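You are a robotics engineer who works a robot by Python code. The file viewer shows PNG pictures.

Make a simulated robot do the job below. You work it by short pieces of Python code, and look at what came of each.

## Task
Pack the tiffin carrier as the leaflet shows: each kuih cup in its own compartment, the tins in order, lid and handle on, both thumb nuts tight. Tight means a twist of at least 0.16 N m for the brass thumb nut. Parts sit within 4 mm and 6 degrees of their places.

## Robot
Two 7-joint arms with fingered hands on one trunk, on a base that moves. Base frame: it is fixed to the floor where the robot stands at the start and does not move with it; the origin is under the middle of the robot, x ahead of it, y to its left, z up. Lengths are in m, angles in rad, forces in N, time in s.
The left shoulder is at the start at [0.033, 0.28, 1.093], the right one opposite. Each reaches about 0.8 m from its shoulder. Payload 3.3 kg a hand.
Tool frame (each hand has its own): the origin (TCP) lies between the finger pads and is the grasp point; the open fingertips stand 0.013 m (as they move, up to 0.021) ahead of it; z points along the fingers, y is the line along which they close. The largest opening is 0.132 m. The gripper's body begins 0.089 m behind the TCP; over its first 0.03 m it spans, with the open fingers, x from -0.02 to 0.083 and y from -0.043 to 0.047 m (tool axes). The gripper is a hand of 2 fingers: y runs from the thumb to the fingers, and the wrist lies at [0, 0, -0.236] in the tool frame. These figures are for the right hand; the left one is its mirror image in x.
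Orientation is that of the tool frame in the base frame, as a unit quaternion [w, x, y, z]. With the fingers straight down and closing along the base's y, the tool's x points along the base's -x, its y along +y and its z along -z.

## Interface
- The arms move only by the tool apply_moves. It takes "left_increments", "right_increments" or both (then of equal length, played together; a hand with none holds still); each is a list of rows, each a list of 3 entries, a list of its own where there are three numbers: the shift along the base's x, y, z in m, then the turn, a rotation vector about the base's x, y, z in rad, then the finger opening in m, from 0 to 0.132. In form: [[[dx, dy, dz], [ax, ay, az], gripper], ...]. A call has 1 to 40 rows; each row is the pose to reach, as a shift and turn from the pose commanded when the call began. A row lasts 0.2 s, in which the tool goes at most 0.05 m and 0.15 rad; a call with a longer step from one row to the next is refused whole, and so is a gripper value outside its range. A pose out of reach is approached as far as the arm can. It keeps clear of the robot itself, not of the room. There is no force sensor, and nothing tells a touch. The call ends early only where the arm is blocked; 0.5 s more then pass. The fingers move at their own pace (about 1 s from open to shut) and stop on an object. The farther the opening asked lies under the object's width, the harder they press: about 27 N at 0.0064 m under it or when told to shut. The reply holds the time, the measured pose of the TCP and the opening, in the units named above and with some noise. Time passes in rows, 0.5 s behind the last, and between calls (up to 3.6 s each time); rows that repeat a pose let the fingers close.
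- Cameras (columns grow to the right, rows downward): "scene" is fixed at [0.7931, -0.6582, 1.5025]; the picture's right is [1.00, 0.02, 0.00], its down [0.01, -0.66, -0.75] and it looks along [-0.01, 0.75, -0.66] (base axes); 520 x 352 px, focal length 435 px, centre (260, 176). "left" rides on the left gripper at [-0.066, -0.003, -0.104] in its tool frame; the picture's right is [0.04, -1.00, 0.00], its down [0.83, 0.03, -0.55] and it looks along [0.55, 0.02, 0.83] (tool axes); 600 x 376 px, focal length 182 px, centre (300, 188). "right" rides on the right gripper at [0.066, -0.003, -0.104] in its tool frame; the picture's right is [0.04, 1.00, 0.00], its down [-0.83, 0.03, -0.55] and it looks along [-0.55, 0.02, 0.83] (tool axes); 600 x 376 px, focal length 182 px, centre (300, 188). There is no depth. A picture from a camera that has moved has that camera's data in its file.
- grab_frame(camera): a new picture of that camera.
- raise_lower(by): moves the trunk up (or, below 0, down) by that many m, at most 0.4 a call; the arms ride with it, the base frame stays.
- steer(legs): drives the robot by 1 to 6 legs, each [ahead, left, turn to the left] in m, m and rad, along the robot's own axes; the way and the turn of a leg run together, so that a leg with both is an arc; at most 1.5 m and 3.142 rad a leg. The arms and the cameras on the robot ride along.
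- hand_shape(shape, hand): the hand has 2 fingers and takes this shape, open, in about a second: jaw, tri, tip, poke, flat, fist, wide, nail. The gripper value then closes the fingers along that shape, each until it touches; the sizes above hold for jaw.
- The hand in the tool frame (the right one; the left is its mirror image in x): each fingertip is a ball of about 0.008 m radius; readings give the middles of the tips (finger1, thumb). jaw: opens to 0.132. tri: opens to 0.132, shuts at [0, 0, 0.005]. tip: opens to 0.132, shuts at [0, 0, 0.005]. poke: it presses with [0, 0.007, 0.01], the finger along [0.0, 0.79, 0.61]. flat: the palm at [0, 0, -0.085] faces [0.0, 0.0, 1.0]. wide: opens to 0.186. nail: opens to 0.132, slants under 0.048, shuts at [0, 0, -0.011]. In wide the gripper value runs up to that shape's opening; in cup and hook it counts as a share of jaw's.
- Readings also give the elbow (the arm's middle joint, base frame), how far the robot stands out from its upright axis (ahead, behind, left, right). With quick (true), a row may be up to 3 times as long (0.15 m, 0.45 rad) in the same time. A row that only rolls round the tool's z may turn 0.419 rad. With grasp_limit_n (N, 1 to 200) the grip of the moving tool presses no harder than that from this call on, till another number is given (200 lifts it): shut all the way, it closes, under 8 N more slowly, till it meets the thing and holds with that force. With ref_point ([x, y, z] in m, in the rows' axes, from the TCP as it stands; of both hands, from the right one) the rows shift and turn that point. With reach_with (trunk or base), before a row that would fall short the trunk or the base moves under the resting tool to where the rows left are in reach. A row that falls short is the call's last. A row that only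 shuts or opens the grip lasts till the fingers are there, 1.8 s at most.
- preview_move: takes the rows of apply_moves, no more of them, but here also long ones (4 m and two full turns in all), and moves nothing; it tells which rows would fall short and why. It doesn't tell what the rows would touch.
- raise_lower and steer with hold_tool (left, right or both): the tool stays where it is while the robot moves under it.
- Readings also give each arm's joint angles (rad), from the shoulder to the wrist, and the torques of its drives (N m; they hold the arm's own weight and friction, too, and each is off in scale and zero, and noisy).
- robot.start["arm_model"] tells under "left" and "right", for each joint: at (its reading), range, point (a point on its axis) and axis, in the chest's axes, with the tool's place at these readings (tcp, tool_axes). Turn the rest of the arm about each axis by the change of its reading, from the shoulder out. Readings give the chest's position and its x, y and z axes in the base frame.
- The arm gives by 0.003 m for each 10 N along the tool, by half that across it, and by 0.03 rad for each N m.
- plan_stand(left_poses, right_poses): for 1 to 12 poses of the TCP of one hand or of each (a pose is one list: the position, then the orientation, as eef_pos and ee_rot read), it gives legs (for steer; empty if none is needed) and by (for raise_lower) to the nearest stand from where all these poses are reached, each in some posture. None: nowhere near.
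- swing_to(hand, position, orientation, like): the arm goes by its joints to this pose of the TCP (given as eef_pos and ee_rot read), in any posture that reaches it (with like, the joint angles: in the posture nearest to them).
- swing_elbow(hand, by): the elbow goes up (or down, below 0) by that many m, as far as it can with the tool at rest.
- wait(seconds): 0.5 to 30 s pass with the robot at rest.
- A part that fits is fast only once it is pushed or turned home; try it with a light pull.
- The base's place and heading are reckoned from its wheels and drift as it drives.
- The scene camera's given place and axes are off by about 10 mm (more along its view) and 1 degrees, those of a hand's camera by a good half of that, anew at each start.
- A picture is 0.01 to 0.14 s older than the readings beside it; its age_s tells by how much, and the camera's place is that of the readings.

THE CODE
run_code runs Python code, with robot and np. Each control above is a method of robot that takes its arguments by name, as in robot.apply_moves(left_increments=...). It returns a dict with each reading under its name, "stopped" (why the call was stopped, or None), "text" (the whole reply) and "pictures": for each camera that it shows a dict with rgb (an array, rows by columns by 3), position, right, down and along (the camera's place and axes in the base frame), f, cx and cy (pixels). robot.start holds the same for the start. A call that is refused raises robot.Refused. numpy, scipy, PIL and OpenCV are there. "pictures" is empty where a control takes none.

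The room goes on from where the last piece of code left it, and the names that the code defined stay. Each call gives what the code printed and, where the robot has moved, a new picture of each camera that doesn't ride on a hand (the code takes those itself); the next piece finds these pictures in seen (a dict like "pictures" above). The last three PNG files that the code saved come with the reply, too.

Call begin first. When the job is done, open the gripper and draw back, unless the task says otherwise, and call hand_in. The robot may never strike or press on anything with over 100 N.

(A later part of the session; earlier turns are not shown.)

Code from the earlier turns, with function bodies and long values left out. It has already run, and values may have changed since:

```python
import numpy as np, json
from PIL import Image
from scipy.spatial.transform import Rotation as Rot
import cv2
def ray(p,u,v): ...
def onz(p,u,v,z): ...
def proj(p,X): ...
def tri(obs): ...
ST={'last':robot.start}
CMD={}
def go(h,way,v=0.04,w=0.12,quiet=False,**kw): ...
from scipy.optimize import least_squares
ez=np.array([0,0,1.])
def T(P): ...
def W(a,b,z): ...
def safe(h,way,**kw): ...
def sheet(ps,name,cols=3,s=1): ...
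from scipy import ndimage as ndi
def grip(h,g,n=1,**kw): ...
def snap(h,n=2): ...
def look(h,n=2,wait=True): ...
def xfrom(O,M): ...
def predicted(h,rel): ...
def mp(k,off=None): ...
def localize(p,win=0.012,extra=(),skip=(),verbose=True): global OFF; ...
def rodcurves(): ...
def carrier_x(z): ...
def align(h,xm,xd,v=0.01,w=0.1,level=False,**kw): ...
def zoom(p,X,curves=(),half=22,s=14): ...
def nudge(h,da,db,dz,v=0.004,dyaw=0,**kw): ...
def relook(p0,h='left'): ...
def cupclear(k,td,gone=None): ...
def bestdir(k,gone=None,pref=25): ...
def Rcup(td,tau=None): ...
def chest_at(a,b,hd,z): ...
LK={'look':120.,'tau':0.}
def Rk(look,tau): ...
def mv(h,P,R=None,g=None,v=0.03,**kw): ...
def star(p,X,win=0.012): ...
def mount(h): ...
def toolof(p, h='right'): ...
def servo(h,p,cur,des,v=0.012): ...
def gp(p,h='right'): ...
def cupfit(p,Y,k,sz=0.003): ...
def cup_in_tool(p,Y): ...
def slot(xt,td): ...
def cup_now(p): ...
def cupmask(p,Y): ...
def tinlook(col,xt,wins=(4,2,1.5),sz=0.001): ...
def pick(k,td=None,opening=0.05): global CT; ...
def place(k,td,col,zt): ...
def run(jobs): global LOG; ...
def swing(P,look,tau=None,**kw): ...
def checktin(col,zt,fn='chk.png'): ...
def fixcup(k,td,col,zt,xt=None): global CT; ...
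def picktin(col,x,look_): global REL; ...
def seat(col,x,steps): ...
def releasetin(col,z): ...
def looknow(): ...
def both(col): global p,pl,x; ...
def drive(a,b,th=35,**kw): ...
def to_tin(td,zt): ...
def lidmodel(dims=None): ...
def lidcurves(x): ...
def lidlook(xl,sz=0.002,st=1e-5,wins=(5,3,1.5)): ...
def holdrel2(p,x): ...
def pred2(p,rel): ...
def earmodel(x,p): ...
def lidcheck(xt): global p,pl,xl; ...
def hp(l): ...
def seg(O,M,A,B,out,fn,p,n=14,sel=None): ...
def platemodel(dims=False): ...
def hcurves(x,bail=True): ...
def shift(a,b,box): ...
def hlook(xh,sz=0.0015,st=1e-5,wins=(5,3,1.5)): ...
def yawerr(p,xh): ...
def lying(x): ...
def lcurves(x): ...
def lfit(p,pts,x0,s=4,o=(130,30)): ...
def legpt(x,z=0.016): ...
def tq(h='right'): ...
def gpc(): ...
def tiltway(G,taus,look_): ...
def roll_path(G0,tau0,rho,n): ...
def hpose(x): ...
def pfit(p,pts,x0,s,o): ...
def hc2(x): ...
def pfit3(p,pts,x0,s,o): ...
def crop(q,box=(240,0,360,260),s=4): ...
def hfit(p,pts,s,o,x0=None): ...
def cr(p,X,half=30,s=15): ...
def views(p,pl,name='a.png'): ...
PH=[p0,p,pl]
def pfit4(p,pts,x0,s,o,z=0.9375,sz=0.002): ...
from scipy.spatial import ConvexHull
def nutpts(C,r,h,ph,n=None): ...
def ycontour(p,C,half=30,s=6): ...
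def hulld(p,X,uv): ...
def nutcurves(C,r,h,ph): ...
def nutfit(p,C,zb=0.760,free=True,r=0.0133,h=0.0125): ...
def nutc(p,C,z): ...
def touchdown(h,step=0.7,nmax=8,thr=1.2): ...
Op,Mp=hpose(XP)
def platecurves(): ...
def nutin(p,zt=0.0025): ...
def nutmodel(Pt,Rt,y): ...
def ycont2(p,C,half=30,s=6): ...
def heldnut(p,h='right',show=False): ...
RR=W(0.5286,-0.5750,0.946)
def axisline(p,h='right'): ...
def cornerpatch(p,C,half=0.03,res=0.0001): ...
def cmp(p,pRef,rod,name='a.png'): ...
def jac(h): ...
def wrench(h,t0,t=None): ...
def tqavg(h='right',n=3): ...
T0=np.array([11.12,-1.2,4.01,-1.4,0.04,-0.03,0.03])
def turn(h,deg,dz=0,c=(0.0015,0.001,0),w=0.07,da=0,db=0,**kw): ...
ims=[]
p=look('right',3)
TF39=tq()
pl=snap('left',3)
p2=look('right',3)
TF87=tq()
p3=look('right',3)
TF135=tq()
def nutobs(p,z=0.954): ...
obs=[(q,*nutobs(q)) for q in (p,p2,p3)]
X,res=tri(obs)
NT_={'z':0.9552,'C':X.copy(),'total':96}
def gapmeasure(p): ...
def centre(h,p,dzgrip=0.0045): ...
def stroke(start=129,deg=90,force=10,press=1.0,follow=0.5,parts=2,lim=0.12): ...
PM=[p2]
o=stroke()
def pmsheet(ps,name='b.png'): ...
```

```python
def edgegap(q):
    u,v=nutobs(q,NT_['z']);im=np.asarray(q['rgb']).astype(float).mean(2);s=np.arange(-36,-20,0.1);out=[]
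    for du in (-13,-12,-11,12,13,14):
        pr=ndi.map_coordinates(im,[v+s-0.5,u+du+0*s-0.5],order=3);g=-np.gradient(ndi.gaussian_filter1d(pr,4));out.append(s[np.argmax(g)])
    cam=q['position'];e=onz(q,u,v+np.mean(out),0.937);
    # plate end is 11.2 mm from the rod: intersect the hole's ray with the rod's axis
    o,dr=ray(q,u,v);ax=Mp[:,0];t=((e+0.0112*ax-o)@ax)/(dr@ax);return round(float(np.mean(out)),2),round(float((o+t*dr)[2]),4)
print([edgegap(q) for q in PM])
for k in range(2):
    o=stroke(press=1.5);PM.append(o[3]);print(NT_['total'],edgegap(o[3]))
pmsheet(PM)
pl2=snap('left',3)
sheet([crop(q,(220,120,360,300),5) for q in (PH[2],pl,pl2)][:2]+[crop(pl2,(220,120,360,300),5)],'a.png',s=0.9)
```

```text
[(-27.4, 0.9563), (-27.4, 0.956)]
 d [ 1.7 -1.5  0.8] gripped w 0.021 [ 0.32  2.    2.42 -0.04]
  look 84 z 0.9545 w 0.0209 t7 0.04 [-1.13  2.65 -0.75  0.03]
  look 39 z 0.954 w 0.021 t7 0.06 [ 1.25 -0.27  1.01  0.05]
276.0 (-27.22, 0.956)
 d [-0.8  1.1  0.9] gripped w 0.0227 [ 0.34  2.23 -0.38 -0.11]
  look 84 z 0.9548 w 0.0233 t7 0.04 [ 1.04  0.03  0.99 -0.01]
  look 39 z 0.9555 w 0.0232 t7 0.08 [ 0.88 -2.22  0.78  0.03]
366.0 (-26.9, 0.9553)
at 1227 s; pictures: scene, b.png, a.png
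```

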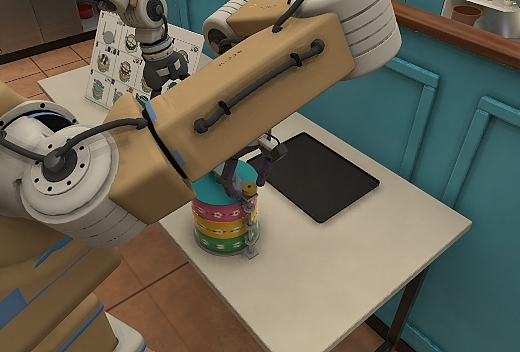

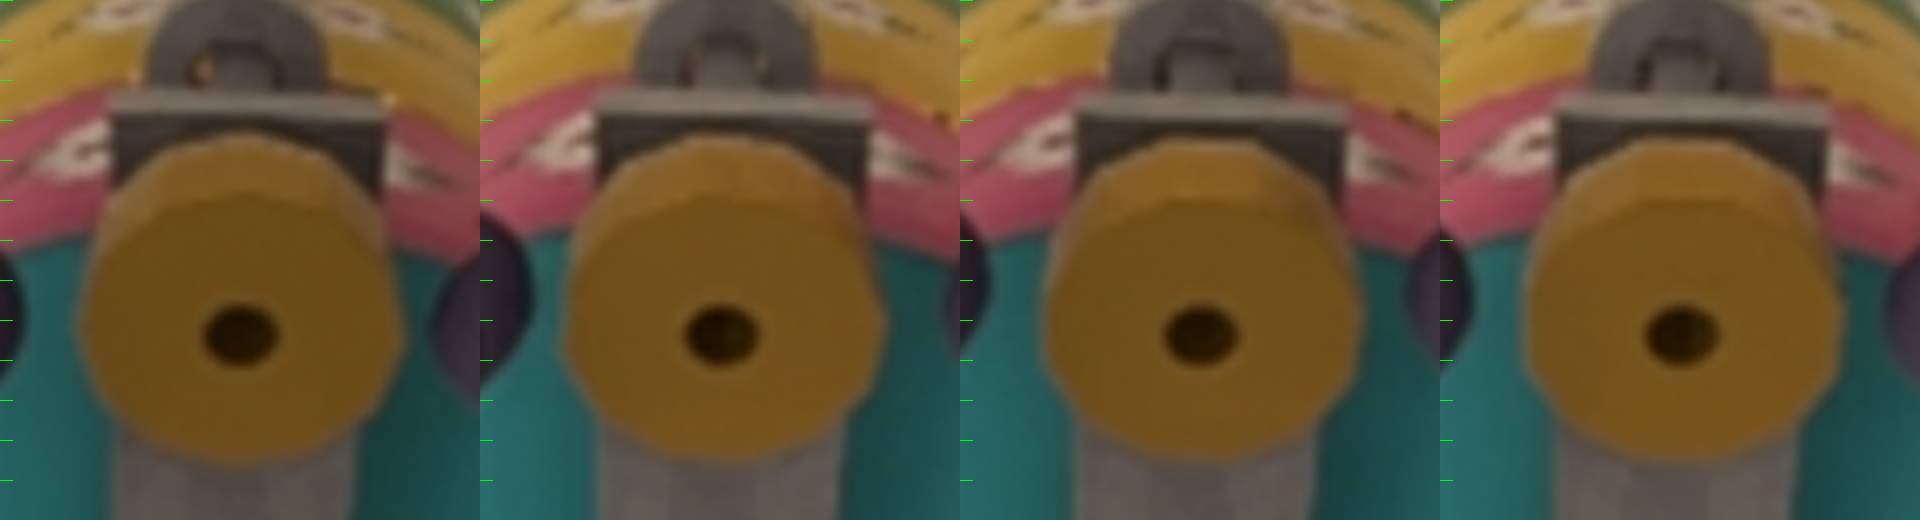

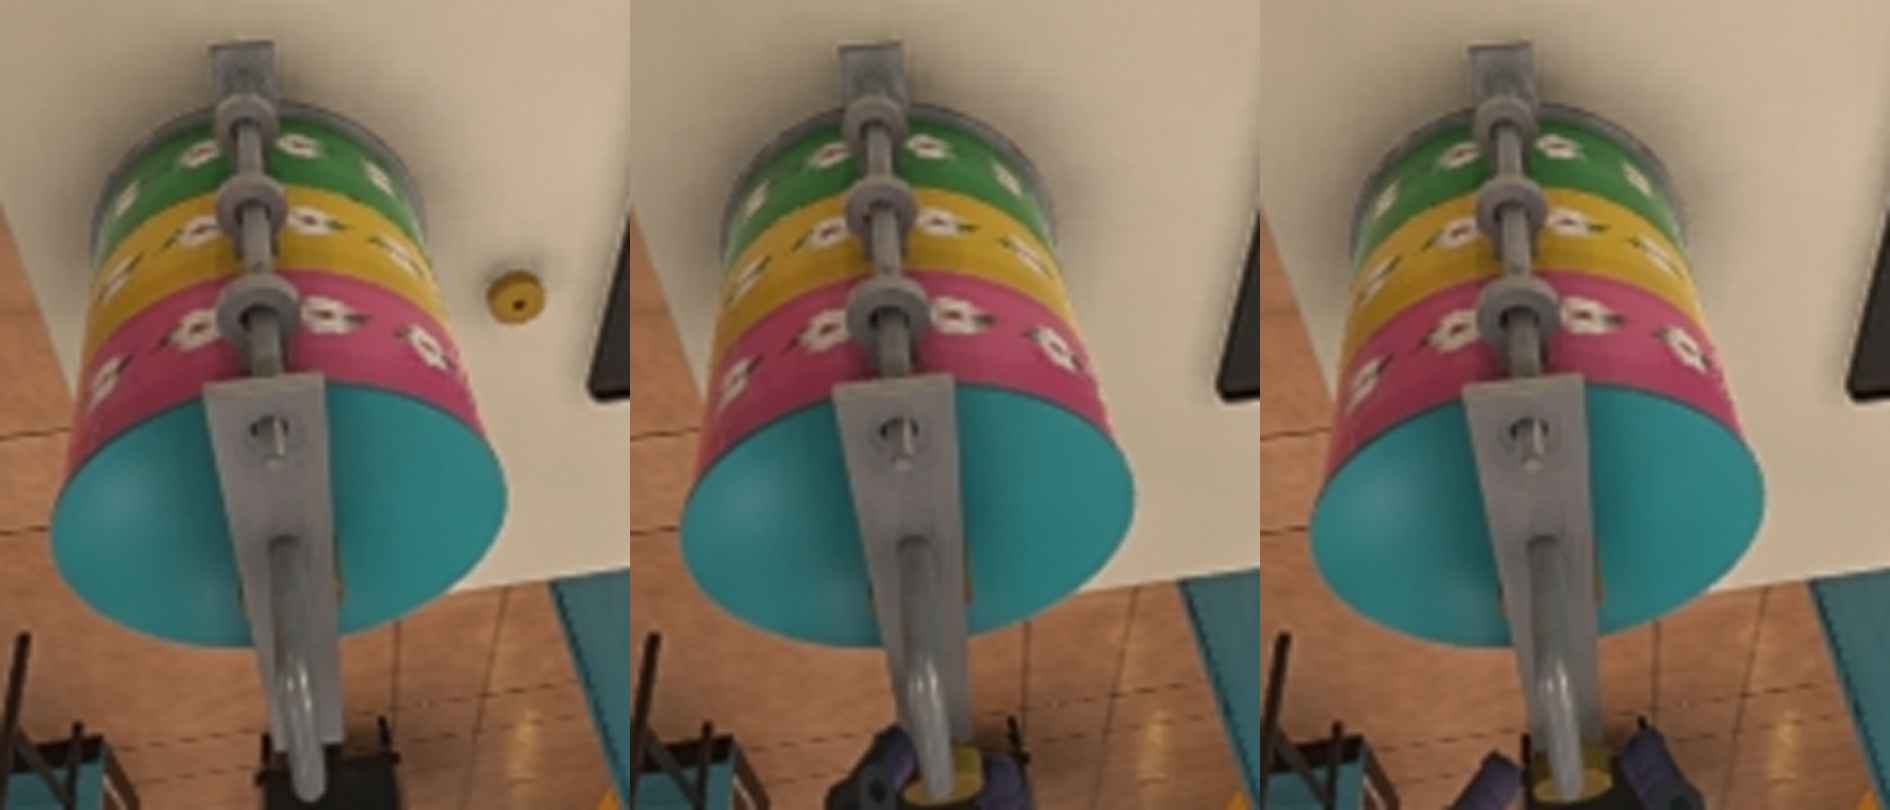

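```python
HS=[(96,0.9563),(186,0.956),(276,0.956),(366,0.9553)]
NT_['z']=0.9550
for k in range(3):
    o=stroke(press=1.5,follow=0.7);PM.append(o[3]);g=edgegap(o[3]);print(NT_['total'],g);HS.append((NT_['total'],g[1]));NT_['z']=g[1]-0.0005
pmsheet(PM[-4:])
```

```text
d [ 0.8 -0.7  0.7] gripped w 0.022 [-0.68  0.94  2.74 -0.02]
  look 84 z 0.9545 w 0.0225 t7 0.07 [ 0.19 -1.29  1.09  0.06]
  look 39 z 0.9544 w 0.0226 t7 0.0 [-0.36 -2.31  0.41 -0.01]
456.0 (-27.07, 0.9558)
 d [0.6 0.2 1.4] gripped w 0.0227 [ 0.14 -1.65 -0.47  0.03]
  look 84 z 0.9552 w 0.0226 t7 0.0 [-1.23 -1.77  2.63  0.01]
  look 39 z 0.9547 w 0.0225 t7 0.04 [-4.23 -1.96  1.11  0.05]
546.0 (-26.47, 0.9548)
 d [ 0.1 -0.7  0.1] gripped w 0.0223 [-0.52  0.57  0.96 -0.09]
  look 84 z 0.9539 w 0.0222 t7 0.06 [0.35 1.57 1.74 0.  ]
  look 39 z 0.9538 w 0.0219 t7 0.05 [-1.49  1.51  1.89 -0.01]
636.0 (-26.62, 0.9548)
at 1273 s; pictures: scene, b.png
```

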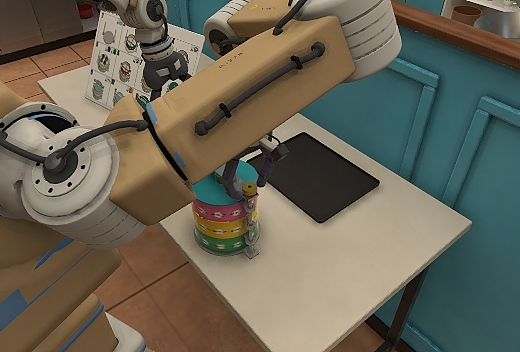

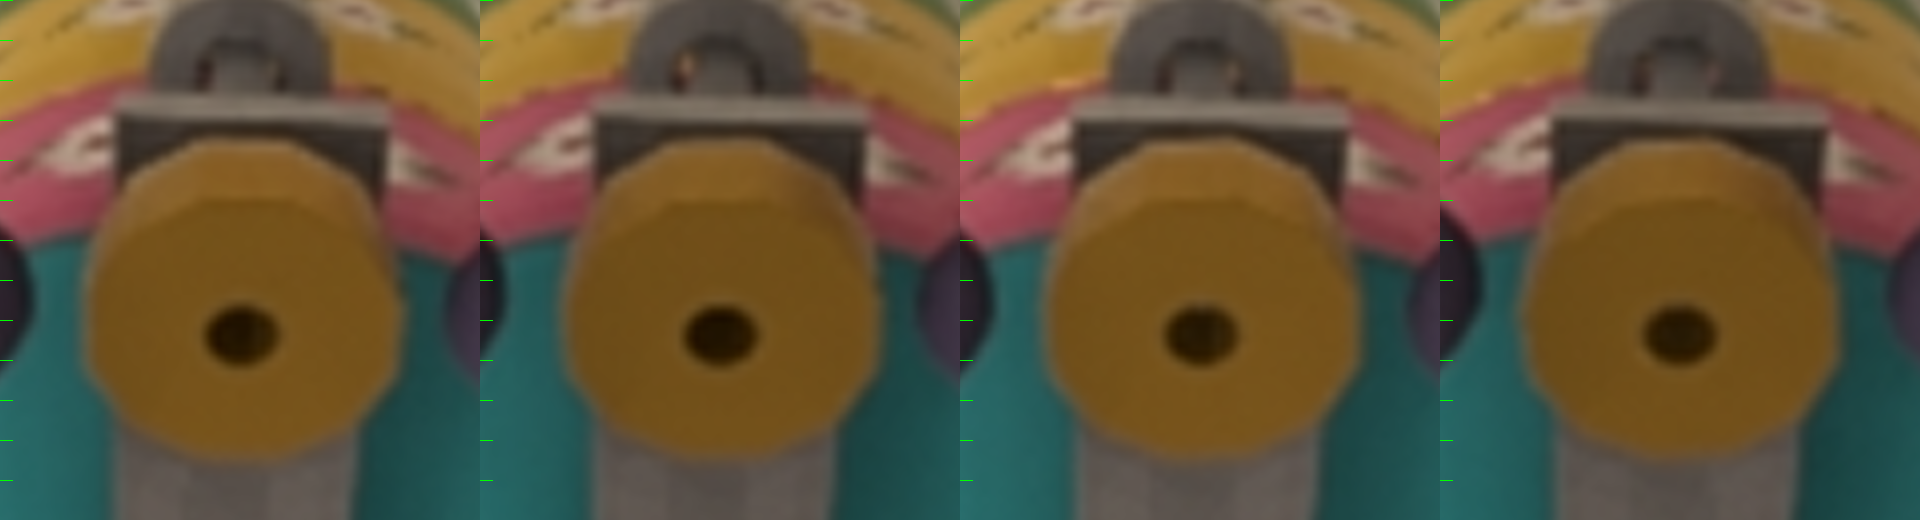

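```python
def stroke2(start=129,deg=90,force=7,parts=6,lim=0.11,measure=False,zmin=0.9505):
    if abs(LK['look']-start)>0.3: turn('right',start-LK['look'],c=(0,0,0),w=0.3)
    p=look('right',2);t0=tq();t0[6]=0.03;d,N=centre('right',p);d[2]=max(d[2]-0.0005,zmin-CMD['right'][0][2])
    assert np.linalg.norm(d)<0.005,d
    go('right',[(CMD['right'][0]+d,None,0.032)],v=0.002,quiet=True)
    go('right',[(None,None,0.012)]*3,quiet=True,grasp_limit_n=force)
    w0=ST['last']['right_gripper_width'];log=[];F=[];hit=False
    for k in range(parts):
        r=turn('right',-deg/parts,dz=-0.25/parts,c=(0,0,0),w=0.09);t=tq();F.append(wrench('right',t0,t));NT_['total']+=deg/parts;log.append(t[6])
        if abs(t[6]-t0[6])>lim:
            t2=tqavg(n=2)
            if abs(t2[6]-t0[6])>lim*0.9: hit=True;break
    print(NT_['total'],'d',np.round(T(d)*1000,1),'w',w0,r['right_gripper_width'],'t7',np.array(log),'Fmax',np.round(np.abs(F).max(0)[:3],1),'HIT' if hit else '')
    pg=snap('right',2)
    if hit: return hit,p,pg
    go('right',[(None,None,0.036)]*2,quiet=True)
    NT_['z']-=0.00025
    if measure:
        turn('right',87-LK['look'],c=(0,0,0),w=0.3);pm=look('right',3);PM.append(pm);g=edgegap(pm);print('  top',g);HS.append((NT_['total'],g[1]));NT_['z']=0.5*NT_['z']+0.5*(g[1]-0.0005)
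    return hit,p,pg
for k in range(8):
    hit,pa,pg=stroke2(measure=(k%4==3))
    if hit: break
pmsheet(PM[-3:]);sheet([crop(q,(240,125,360,235),5) for q in (pa,pg)],'a.png',cols=2)
```

```text
726.0 d [0.4 0.2 0.6] w 0.021 0.0205 t7 [0.02 0.01 0.06 0.03 0.05 0.02] Fmax [2.3 1.7 3.5] 
816.0 d [-0.4  1.2  0. ] w 0.0217 0.0201 t7 [0.01 0.06 0.07 0.05 0.06 0.05] Fmax [1.7 1.9 3.6] 
906.0 d [ 0.4 -0.4  0. ] w 0.0204 0.021 t7 [0.03 0.07 0.05 0.07 0.   0.07] Fmax [2.5 2.9 2.4] 
996.0 d [-0.9 -0.6  0. ] w 0.0214 0.0216 t7 [0.06 0.07 0.06 0.04 0.03 0.05] Fmax [2.4 1.3 2.2] 
  top (-25.55, 0.9536)
1086.0 d [ 0.9  0.1 -0.1] w 0.0238 0.0236 t7 [ 0.05  0.05  0.02  0.02  0.05 -0.02] Fmax [2.5 2.2 1.8] 
1176.0 d [-0.7  1.   0. ] w 0.0249 0.024 t7 [ 0.01  0.02  0.05  0.06 -0.01  0.  ] Fmax [2.9 2.4 1.9] 
1266.0 d [-0.3  0.2  0. ] w 0.0233 0.0232 t7 [-0.02  0.07  0.06  0.07  0.07  0.09] Fmax [2.1 3.1 2. ] 
1356.0 d [ 0.6 -1.6  0. ] w 0.0218 0.022 t7 [0.06 0.01 0.07 0.04 0.01 0.04] Fmax [1.8 2.2 2.3] 
  top (-24.7, 0.9534)
at 1382 s; pictures: scene, b.png, a.png
```

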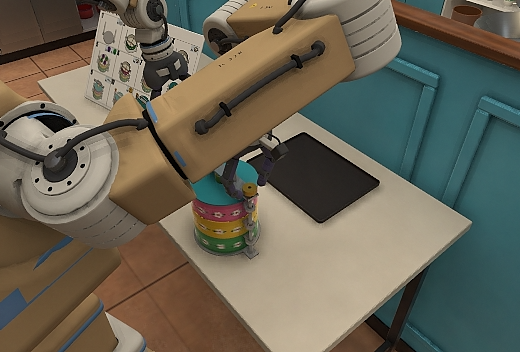

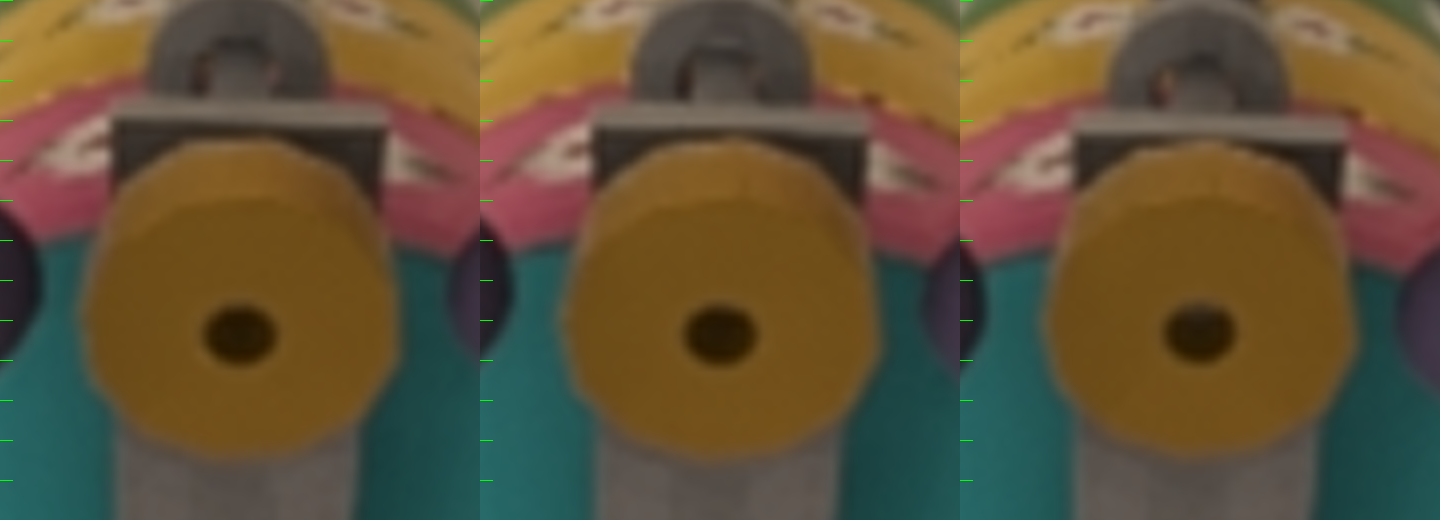

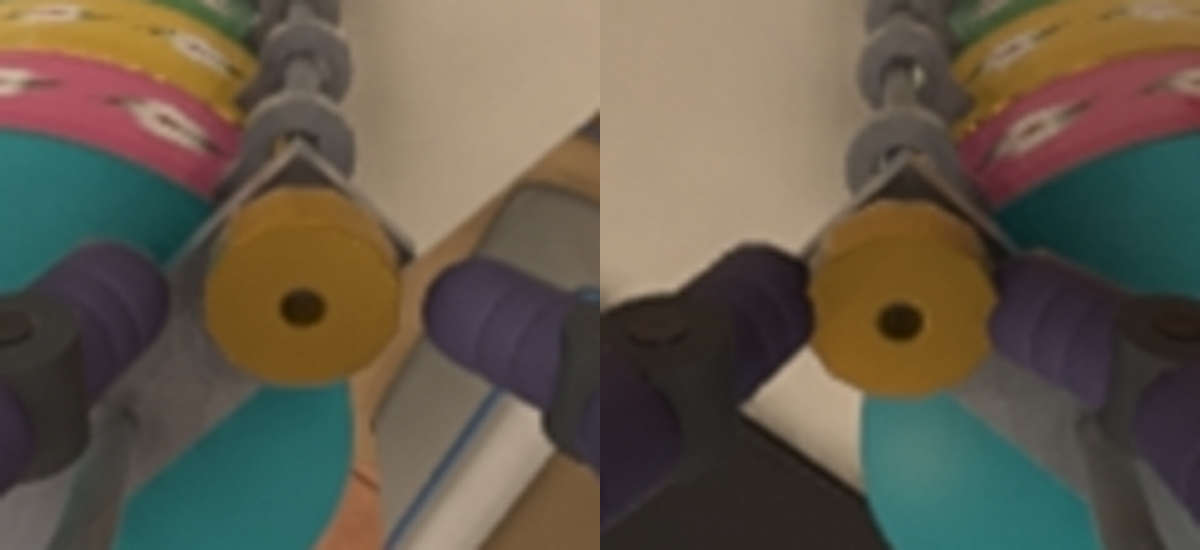

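```python
NT_['z']=0.9521
for k in range(10):
    hit,pa,pg=stroke2(measure=(k%5==4))
    if hit: break
pmsheet(PM[-3:]);sheet([crop(q,(240,125,360,235),5) for q in (pa,pg)],'a.png',cols=2)
```

```text
1446.0 d [-0.   0.7 -0.1] w 0.023 0.0225 t7 [0.03 0.05 0.04 0.06 0.05 0.09] Fmax [2.2 2.3 2.8] 
1506.0 d [-0.3  0.1  0. ] w 0.0243 0.0244 t7 [0.08 0.03 0.13 0.18] Fmax [2.6 2.7 1. ] HIT
at 1405 s; pictures: scene, b.png, a.png
```

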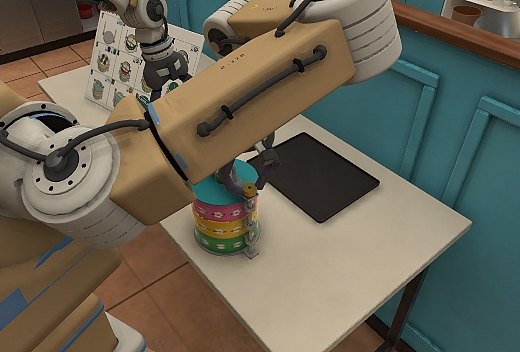

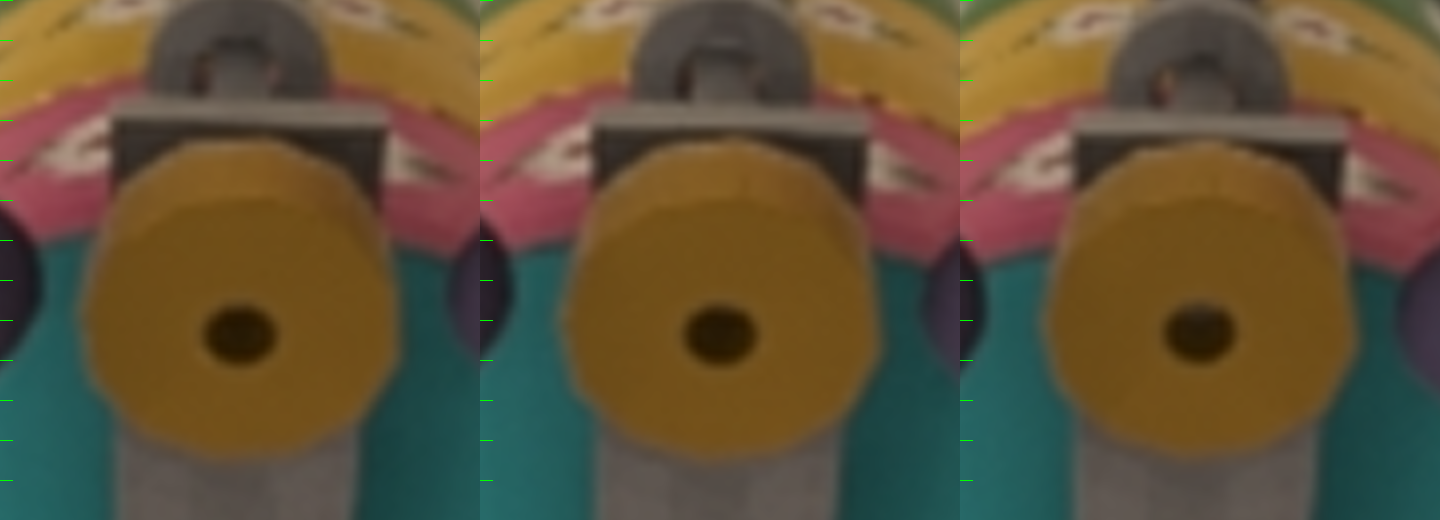

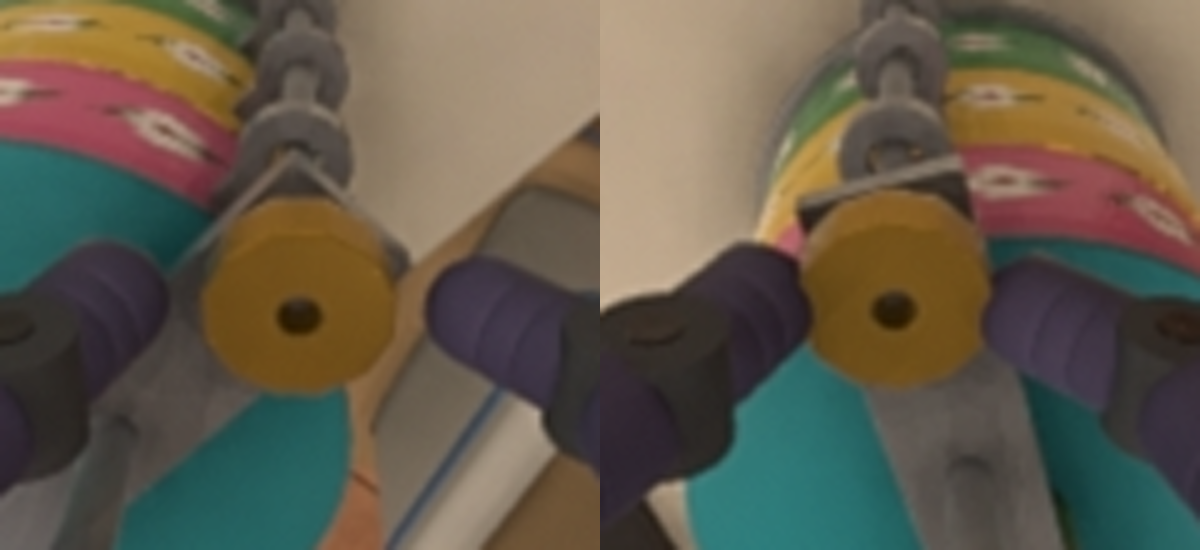

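```python
print(tqavg(n=3))
go('right',[(None,None,0.038)]*2,quiet=True);print(tqavg(n=3))
PNUT=[CMD['right'][0].copy(),LK['look']]
nudge('right',0,0,25,v=0.008)
S=RR+W(0.075*np.cos(-0.52),0.075*np.sin(-0.52),0)
way=[(np.r_[S[:2],0.975],Rk(100,0),0.06),(np.r_[S[:2],0.975],Rk(150,0),0.06),(np.r_[S[:2],0.94],Rk(150,-25),0.06),(np.r_[S[:2],0.875],Rk(150,-25),0.06)]
r=safe('right',way,v=0.02)
if r:
    LK.update(look=150,tau=-25);ps_=look('right',4);print(T(ps_['position']))
    def zl(z): return (np.array([np.r_[RR[:2],z]+W(0.02*np.cos(1.047),0.02*np.sin(1.047),0)*s for s in (-1.2,-0.9)]),(0,255,0))
    Image.fromarray(zoom(ps_,np.r_[RR[:2],0.94],[zl(z) for z in (0.93,0.935,0.94,0.945,0.95,0.955)],half=45,s=12)).save('a.png')
    Image.fromarray(np.asarray(ps_['rgb'])).resize((1200,752),Image.LANCZOS).save('b.png')
pl2=snap('left',3);sheet([crop(q,(220,120,360,300),5) for q in (PH[2],pl2)],'c.png',cols=2)
```

```text
[10.37   -1.33    3.4167 -0.3867 -0.2433  0.61    0.15  ]
[11.3333 -1.43    4.     -1.13    0.0067  0.0067  0.02  ]
right at [ 0.8473 -0.0758  0.8786] err mm [-2.1  0.7  3.6] rot err [-0.005  0.002  0.002] w 0.0598 t 1415.1
[ 0.687 -0.664  0.942]
at 1416 s; pictures: scene, a.png, b.png, c.png
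```

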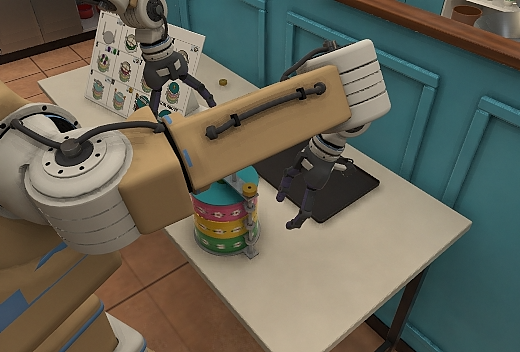

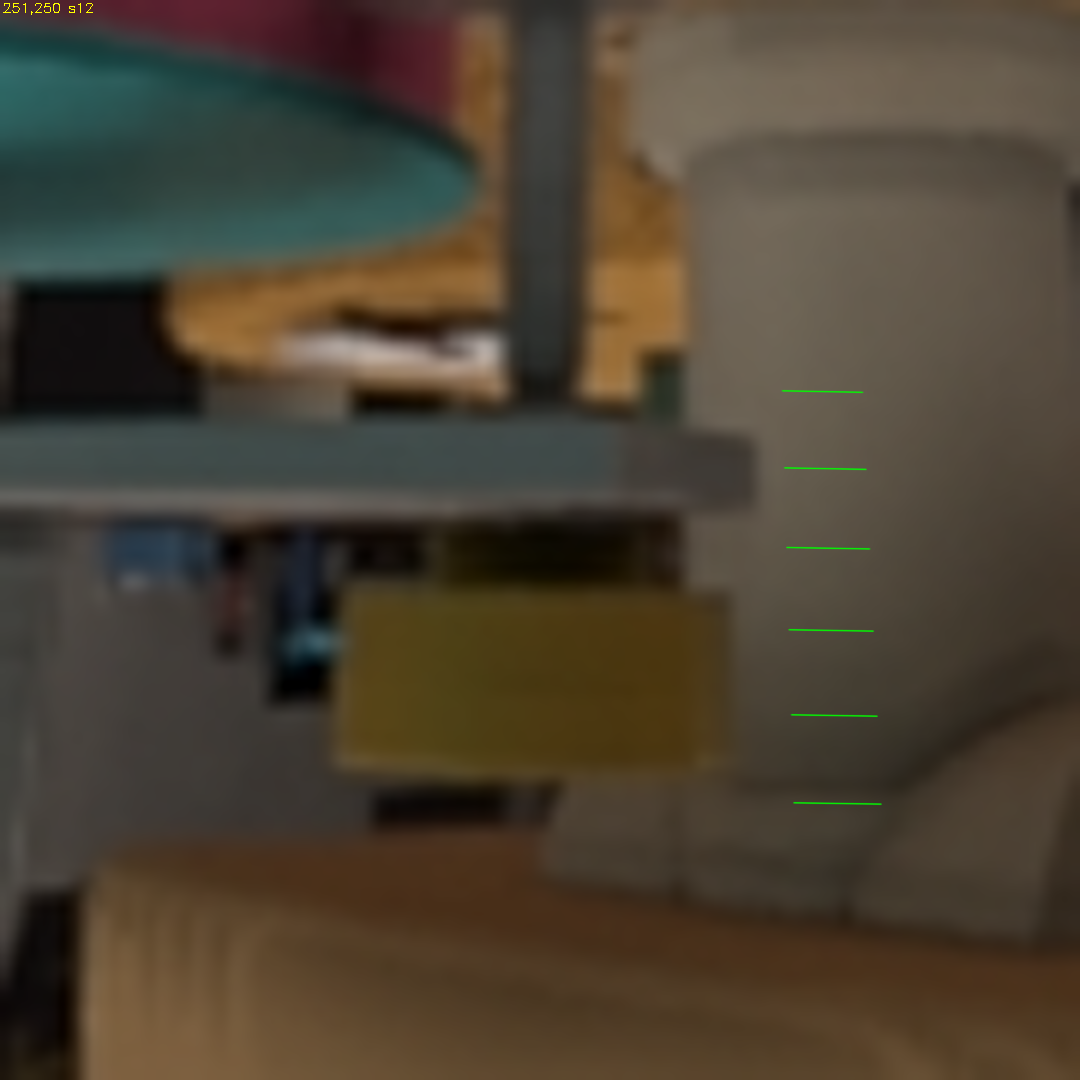

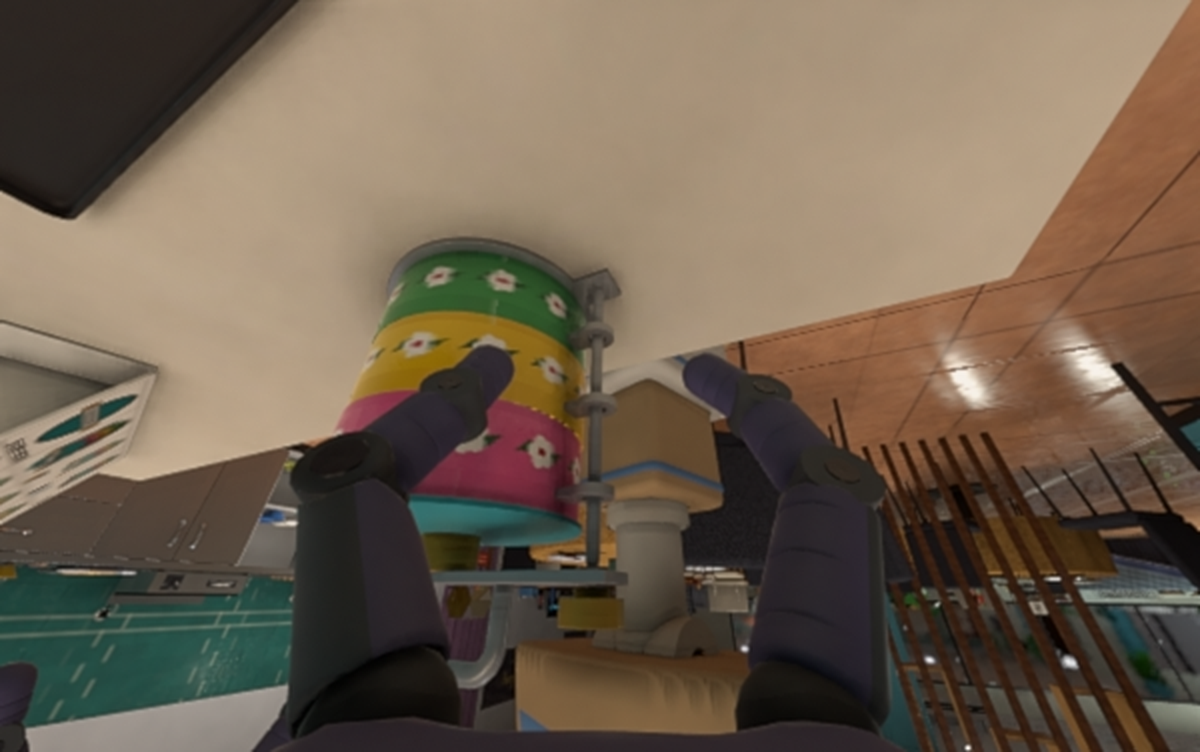

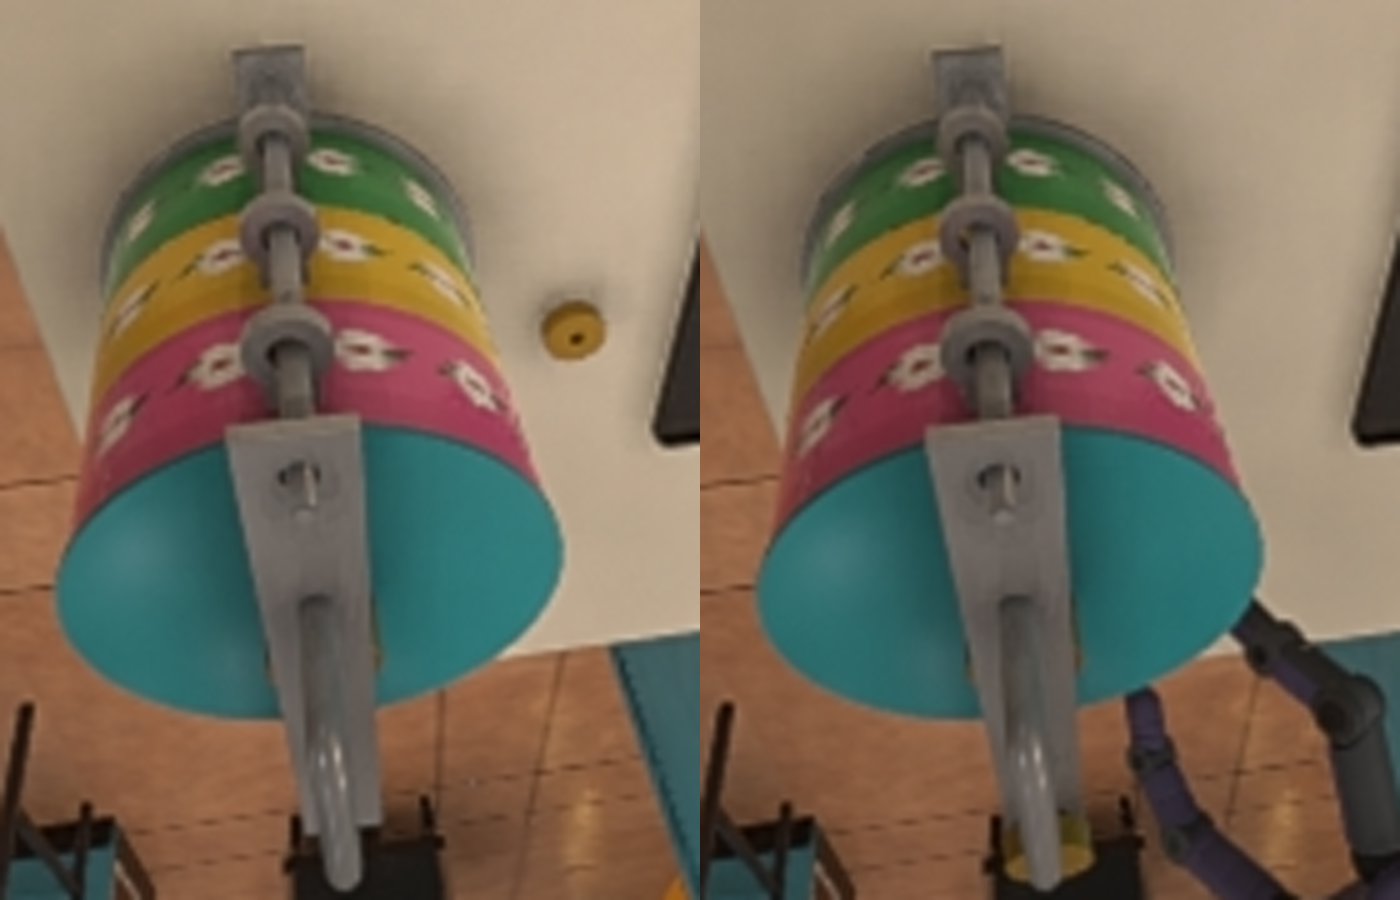

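```python
way=[(np.r_[S[:2],0.94],Rk(150,-25),0.06),(np.r_[S[:2],0.975],Rk(150,0),0.04),(np.r_[S[:2],0.975],Rk(100,0),0.038),(np.r_[PNUT[0][:2],0.975],None,None),(np.r_[PNUT[0][:2],0.962],None,None,0.004)]
r=safe('right',way,v=0.02);LK.update(look=100,tau=0)
NT_['z']=0.9520;NR=0.0137;NH=0.010
p=look('right',3)
def phasefit(p,C):
    f=ycont2(p,C);best=[]
    uv=proj(p,C);pts=[]
    X=nutpts(C,NR,NH,0);Hh=ConvexHull(proj(p,X));cen=proj(p,X).mean(0);e=Hh.equations;g0=np.asarray(p['rgb']).astype(float)
    for th in np.radians(np.arange(0,360,3)):
        d=np.array([np.cos(th),np.sin(th)]);tt=-(e[:,:2]@cen+e[:,2])/(e[:,:2]@d+1e-12);t0=tt[tt>0].min()
        s=t0+np.arange(-3,3.01,0.1);pr=ndi.map_coordinates(f,[(cen[1]+s*d[1])-0.5,(cen[0]+s*d[0])-0.5],order=3);g=-np.gradient(pr);j=np.argmax(g)
        if 2<j<len(s)-3 and g[j]>0.004: pts.append(cen+s[j]*d)
    pts=np.array(pts)
    for ph in np.radians([0,10,20]):
        so=least_squares(lambda y:hulld(p,nutpts(C+W(y[0],y[1],0),y[2],y[3],y[4]),pts),[0,0,NR,NH,ph],x_scale=[1e-3]*4+[0.1],loss='cauchy',f_scale=0.2);best.append((so.cost,so.x))
    y=min(best,key=lambda b:b[0])[1];return np.degrees(y[4])%30,y
N=nutc(p,NT_['C'],NT_['z']);ph,y=phasefit(p,N);print('phase',ph,y,'flats at look',(ph+15)%30,'+30k')
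Image.fromarray(zoom(p,N,nutcurves(N,NR,NH,np.radians(ph)),half=35,s=14)).save('a.png')
```

```text
right at [ 0.7746 -0.0894  0.9661] err mm [-2.7  0.4  4.1] rot err [-0.001  0.003  0.   ] w 0.038 t 1420.9
phase 12.306375376630825 [-0.0001  0.0001  0.0134  0.0102  0.2148] flats at look 27.306375376630825 +30k
at 1421 s; pictures: scene, a.png
```

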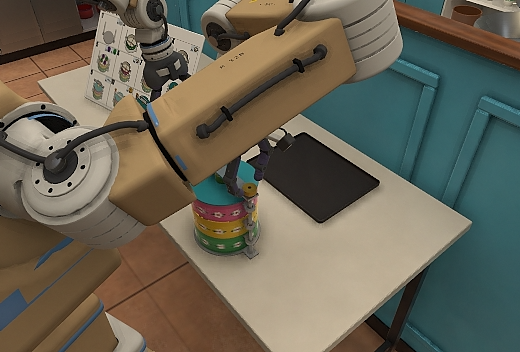

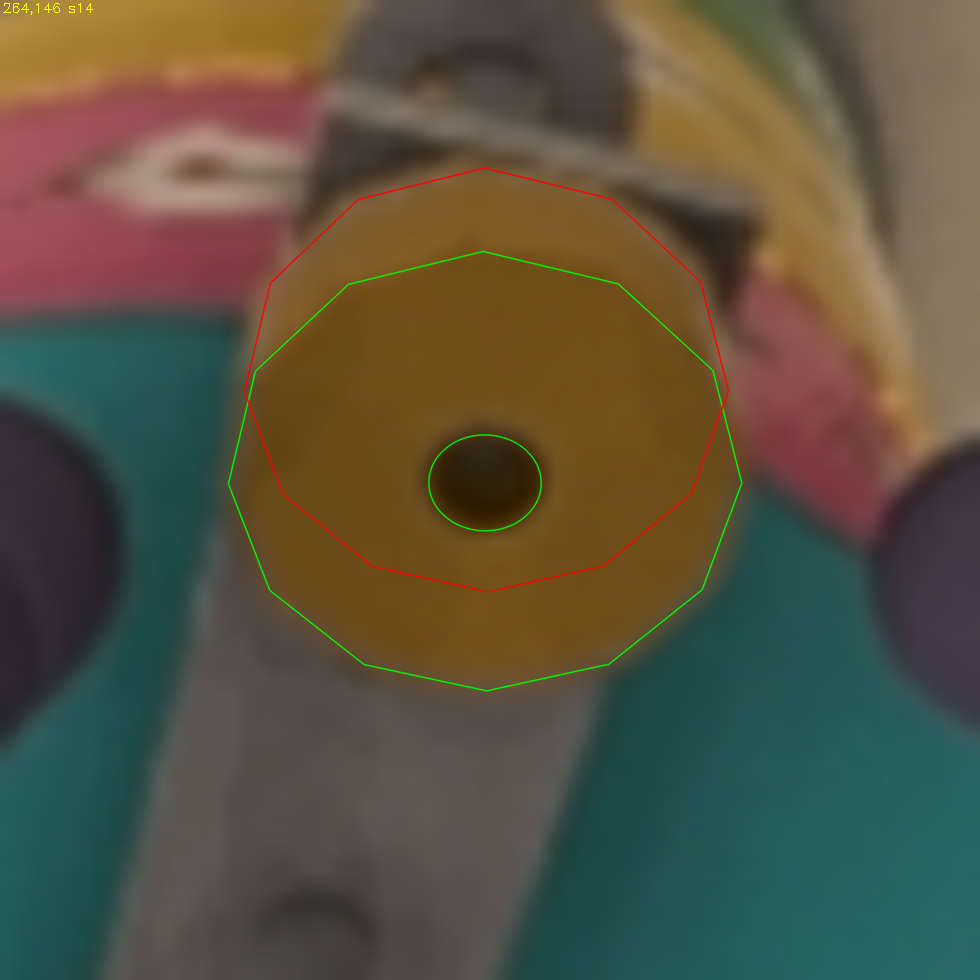

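```python
def centre2(h,p,dzg=0.0045):
    N=nutc(p,NT_['C'],NT_['z']);G=gp(p,h);d=N-ez*dzg-G;return d,N
def tighten(h,goal=0.25,step=4,nmax=12,force=20,watch='left'):
    t0=tqavg(h,4);print('free',np.round(t0,2))
    go(h,[(None,None,0.032)],quiet=True);go(h,[(None,None,0.012)]*3,quiet=True,grasp_limit_n=force)
    t=tqavg(h,2);print('gripped w',ST['last'][h+'_gripper_width'],np.round(wrench(h,t0,t),2));tot=0;ims=[snap(h,2)]
    for k in range(nmax):
        turn(h,-step,c=(0,0,0),w=0.035);tot+=step;t=(tq(h)+2*tqavg(h,2))/3;m=abs(t[6]-t0[6])
        print('  turned',tot,'twist %.3f'%m,'w',ST['last'][h+'_gripper_width'],np.round(wrench(h,t0,t),2))
        if m>goal: break
    ims.append(snap(h,2));return t0,ims
d,N=centre2('right',p);print(T(d))
go('right',[(CMD['right'][0]+d,Rk(117.3,0),0.036)],v=0.003,quiet=True);LK['look']=117.3
p=look('right',3);d,N=centre2('right',p);print(T(d))
if np.linalg.norm(d)>0.0009: go('right',[(CMD['right'][0]+d*0.8,None,None)],v=0.002,quiet=True)
t0,ims=tighten('right',nmax=8)
pl2=snap('left',3);sheet([crop(q,(220,120,360,300),5) for q in (PH[2],pl2)],'c.png',cols=2)
sheet([crop(q,(240,125,360,235),7) for q in ims],'a.png',cols=2)
```

```text
[ 0.0008  0.0001 -0.0127]
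[-0.0008 -0.001   0.0009]
free [11.34 -1.32  4.22 -1.05  0.02 -0.   -0.  ]
gripped w 0.0224 [ 0.63  0.41 -1.51  0.1 ]
  turned 4 twist 0.193 w 0.0224 [ 2.29  0.25 -1.53  0.19]
  turned 8 twist 0.223 w 0.0226 [ 0.96 -1.88 -0.95  0.22]
  turned 12 twist 0.263 w 0.0226 [ 1.4   2.87 -1.94  0.26]
at 1435 s; pictures: scene, c.png, a.png
```

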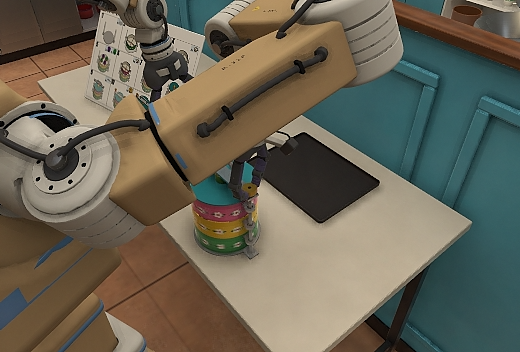

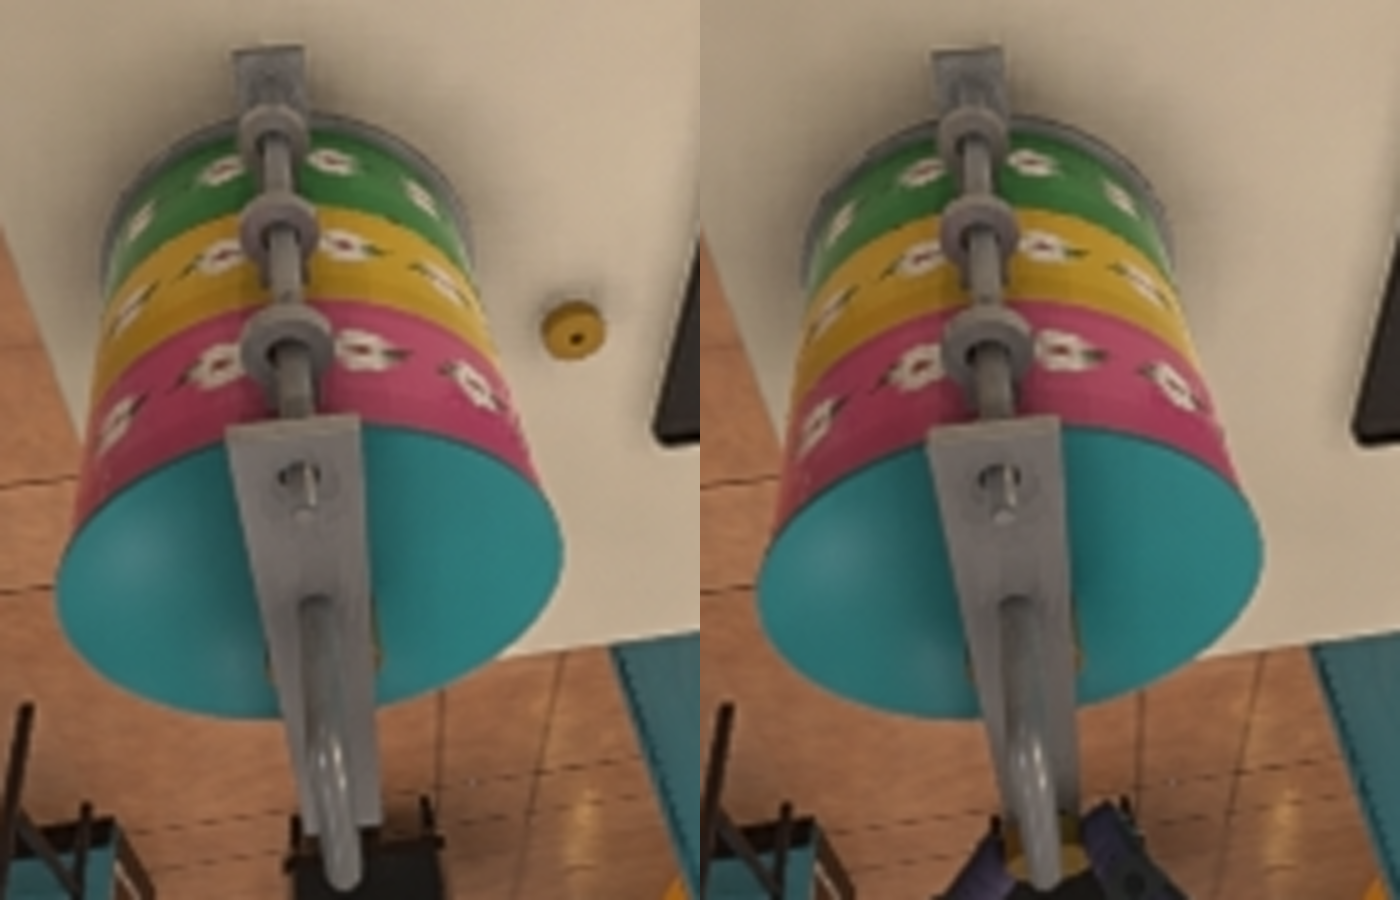

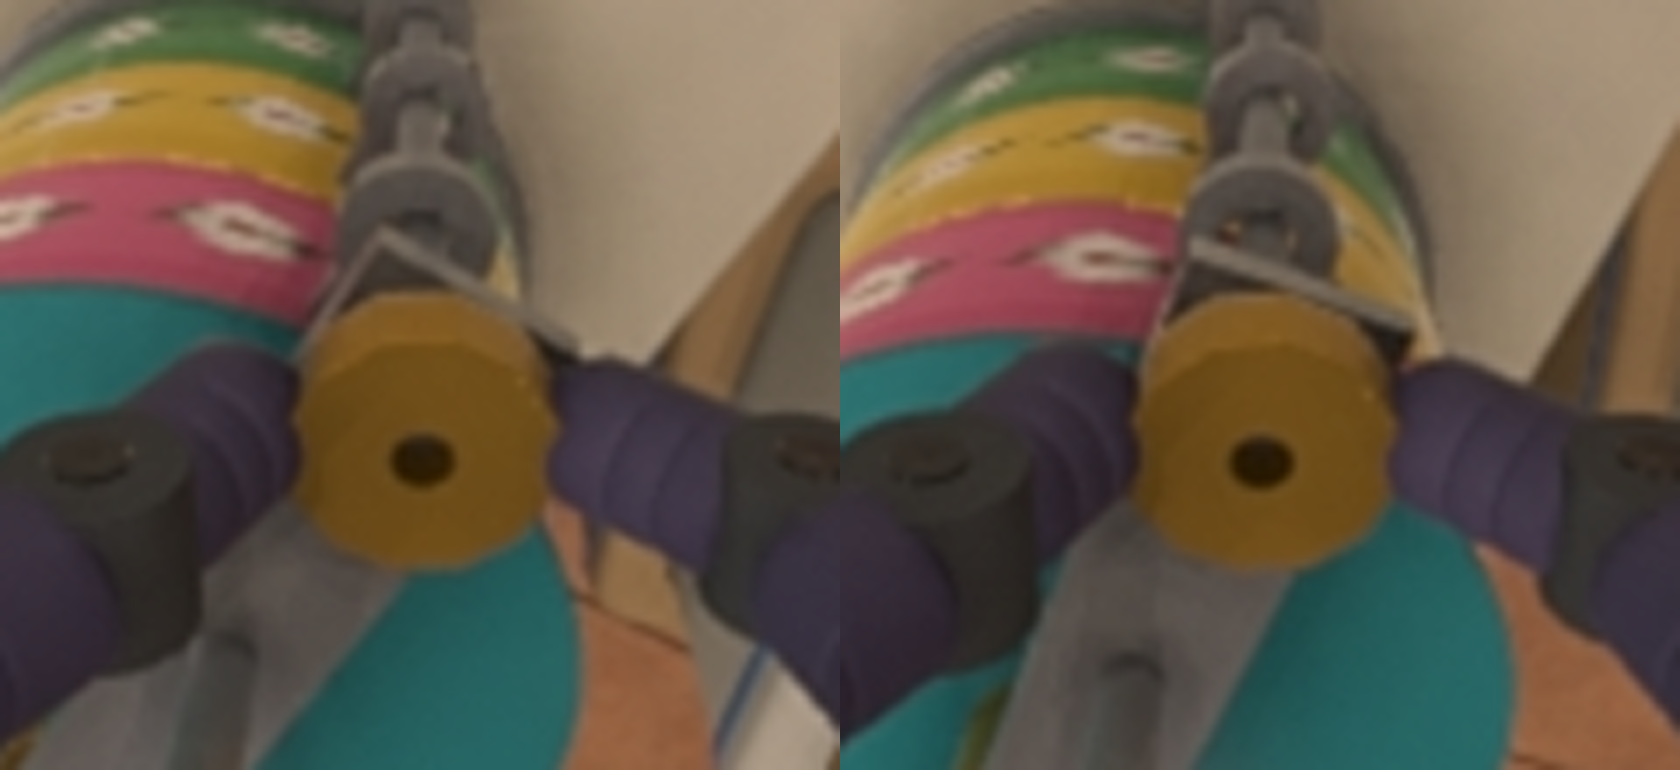

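```python
t=tqavg('right',6);print('held',np.round(t,3))
go('right',[(None,None,0.038)]*2,quiet=True)
t1=tqavg('right',6);print('free',np.round(t1,3),'twist',t[6]-t1[6])
turn('right',-8,c=(0,0,0),w=0.035);t2=tqavg('right',4);print('free after cw turn',np.round(t2,3))
p=look('right',3);N=nutc(p,NT_['C'],NT_['z']);ph,y=phasefit(p,N);print('phase',ph);PH1=ph
nudge('right',0,0,30,v=0.008)
```

```text
held [11.28  -0.778  3.38  -0.75  -0.853  0.41   0.235]
free [11.282 -1.375  4.167 -1.013  0.023  0.005  0.012] twist 0.22333333333333333
free after cw turn [11.315 -1.372  4.203 -1.008  0.022  0.003  0.008]
phase 7.585021200609378
at 1447 s; pictures: scene
```

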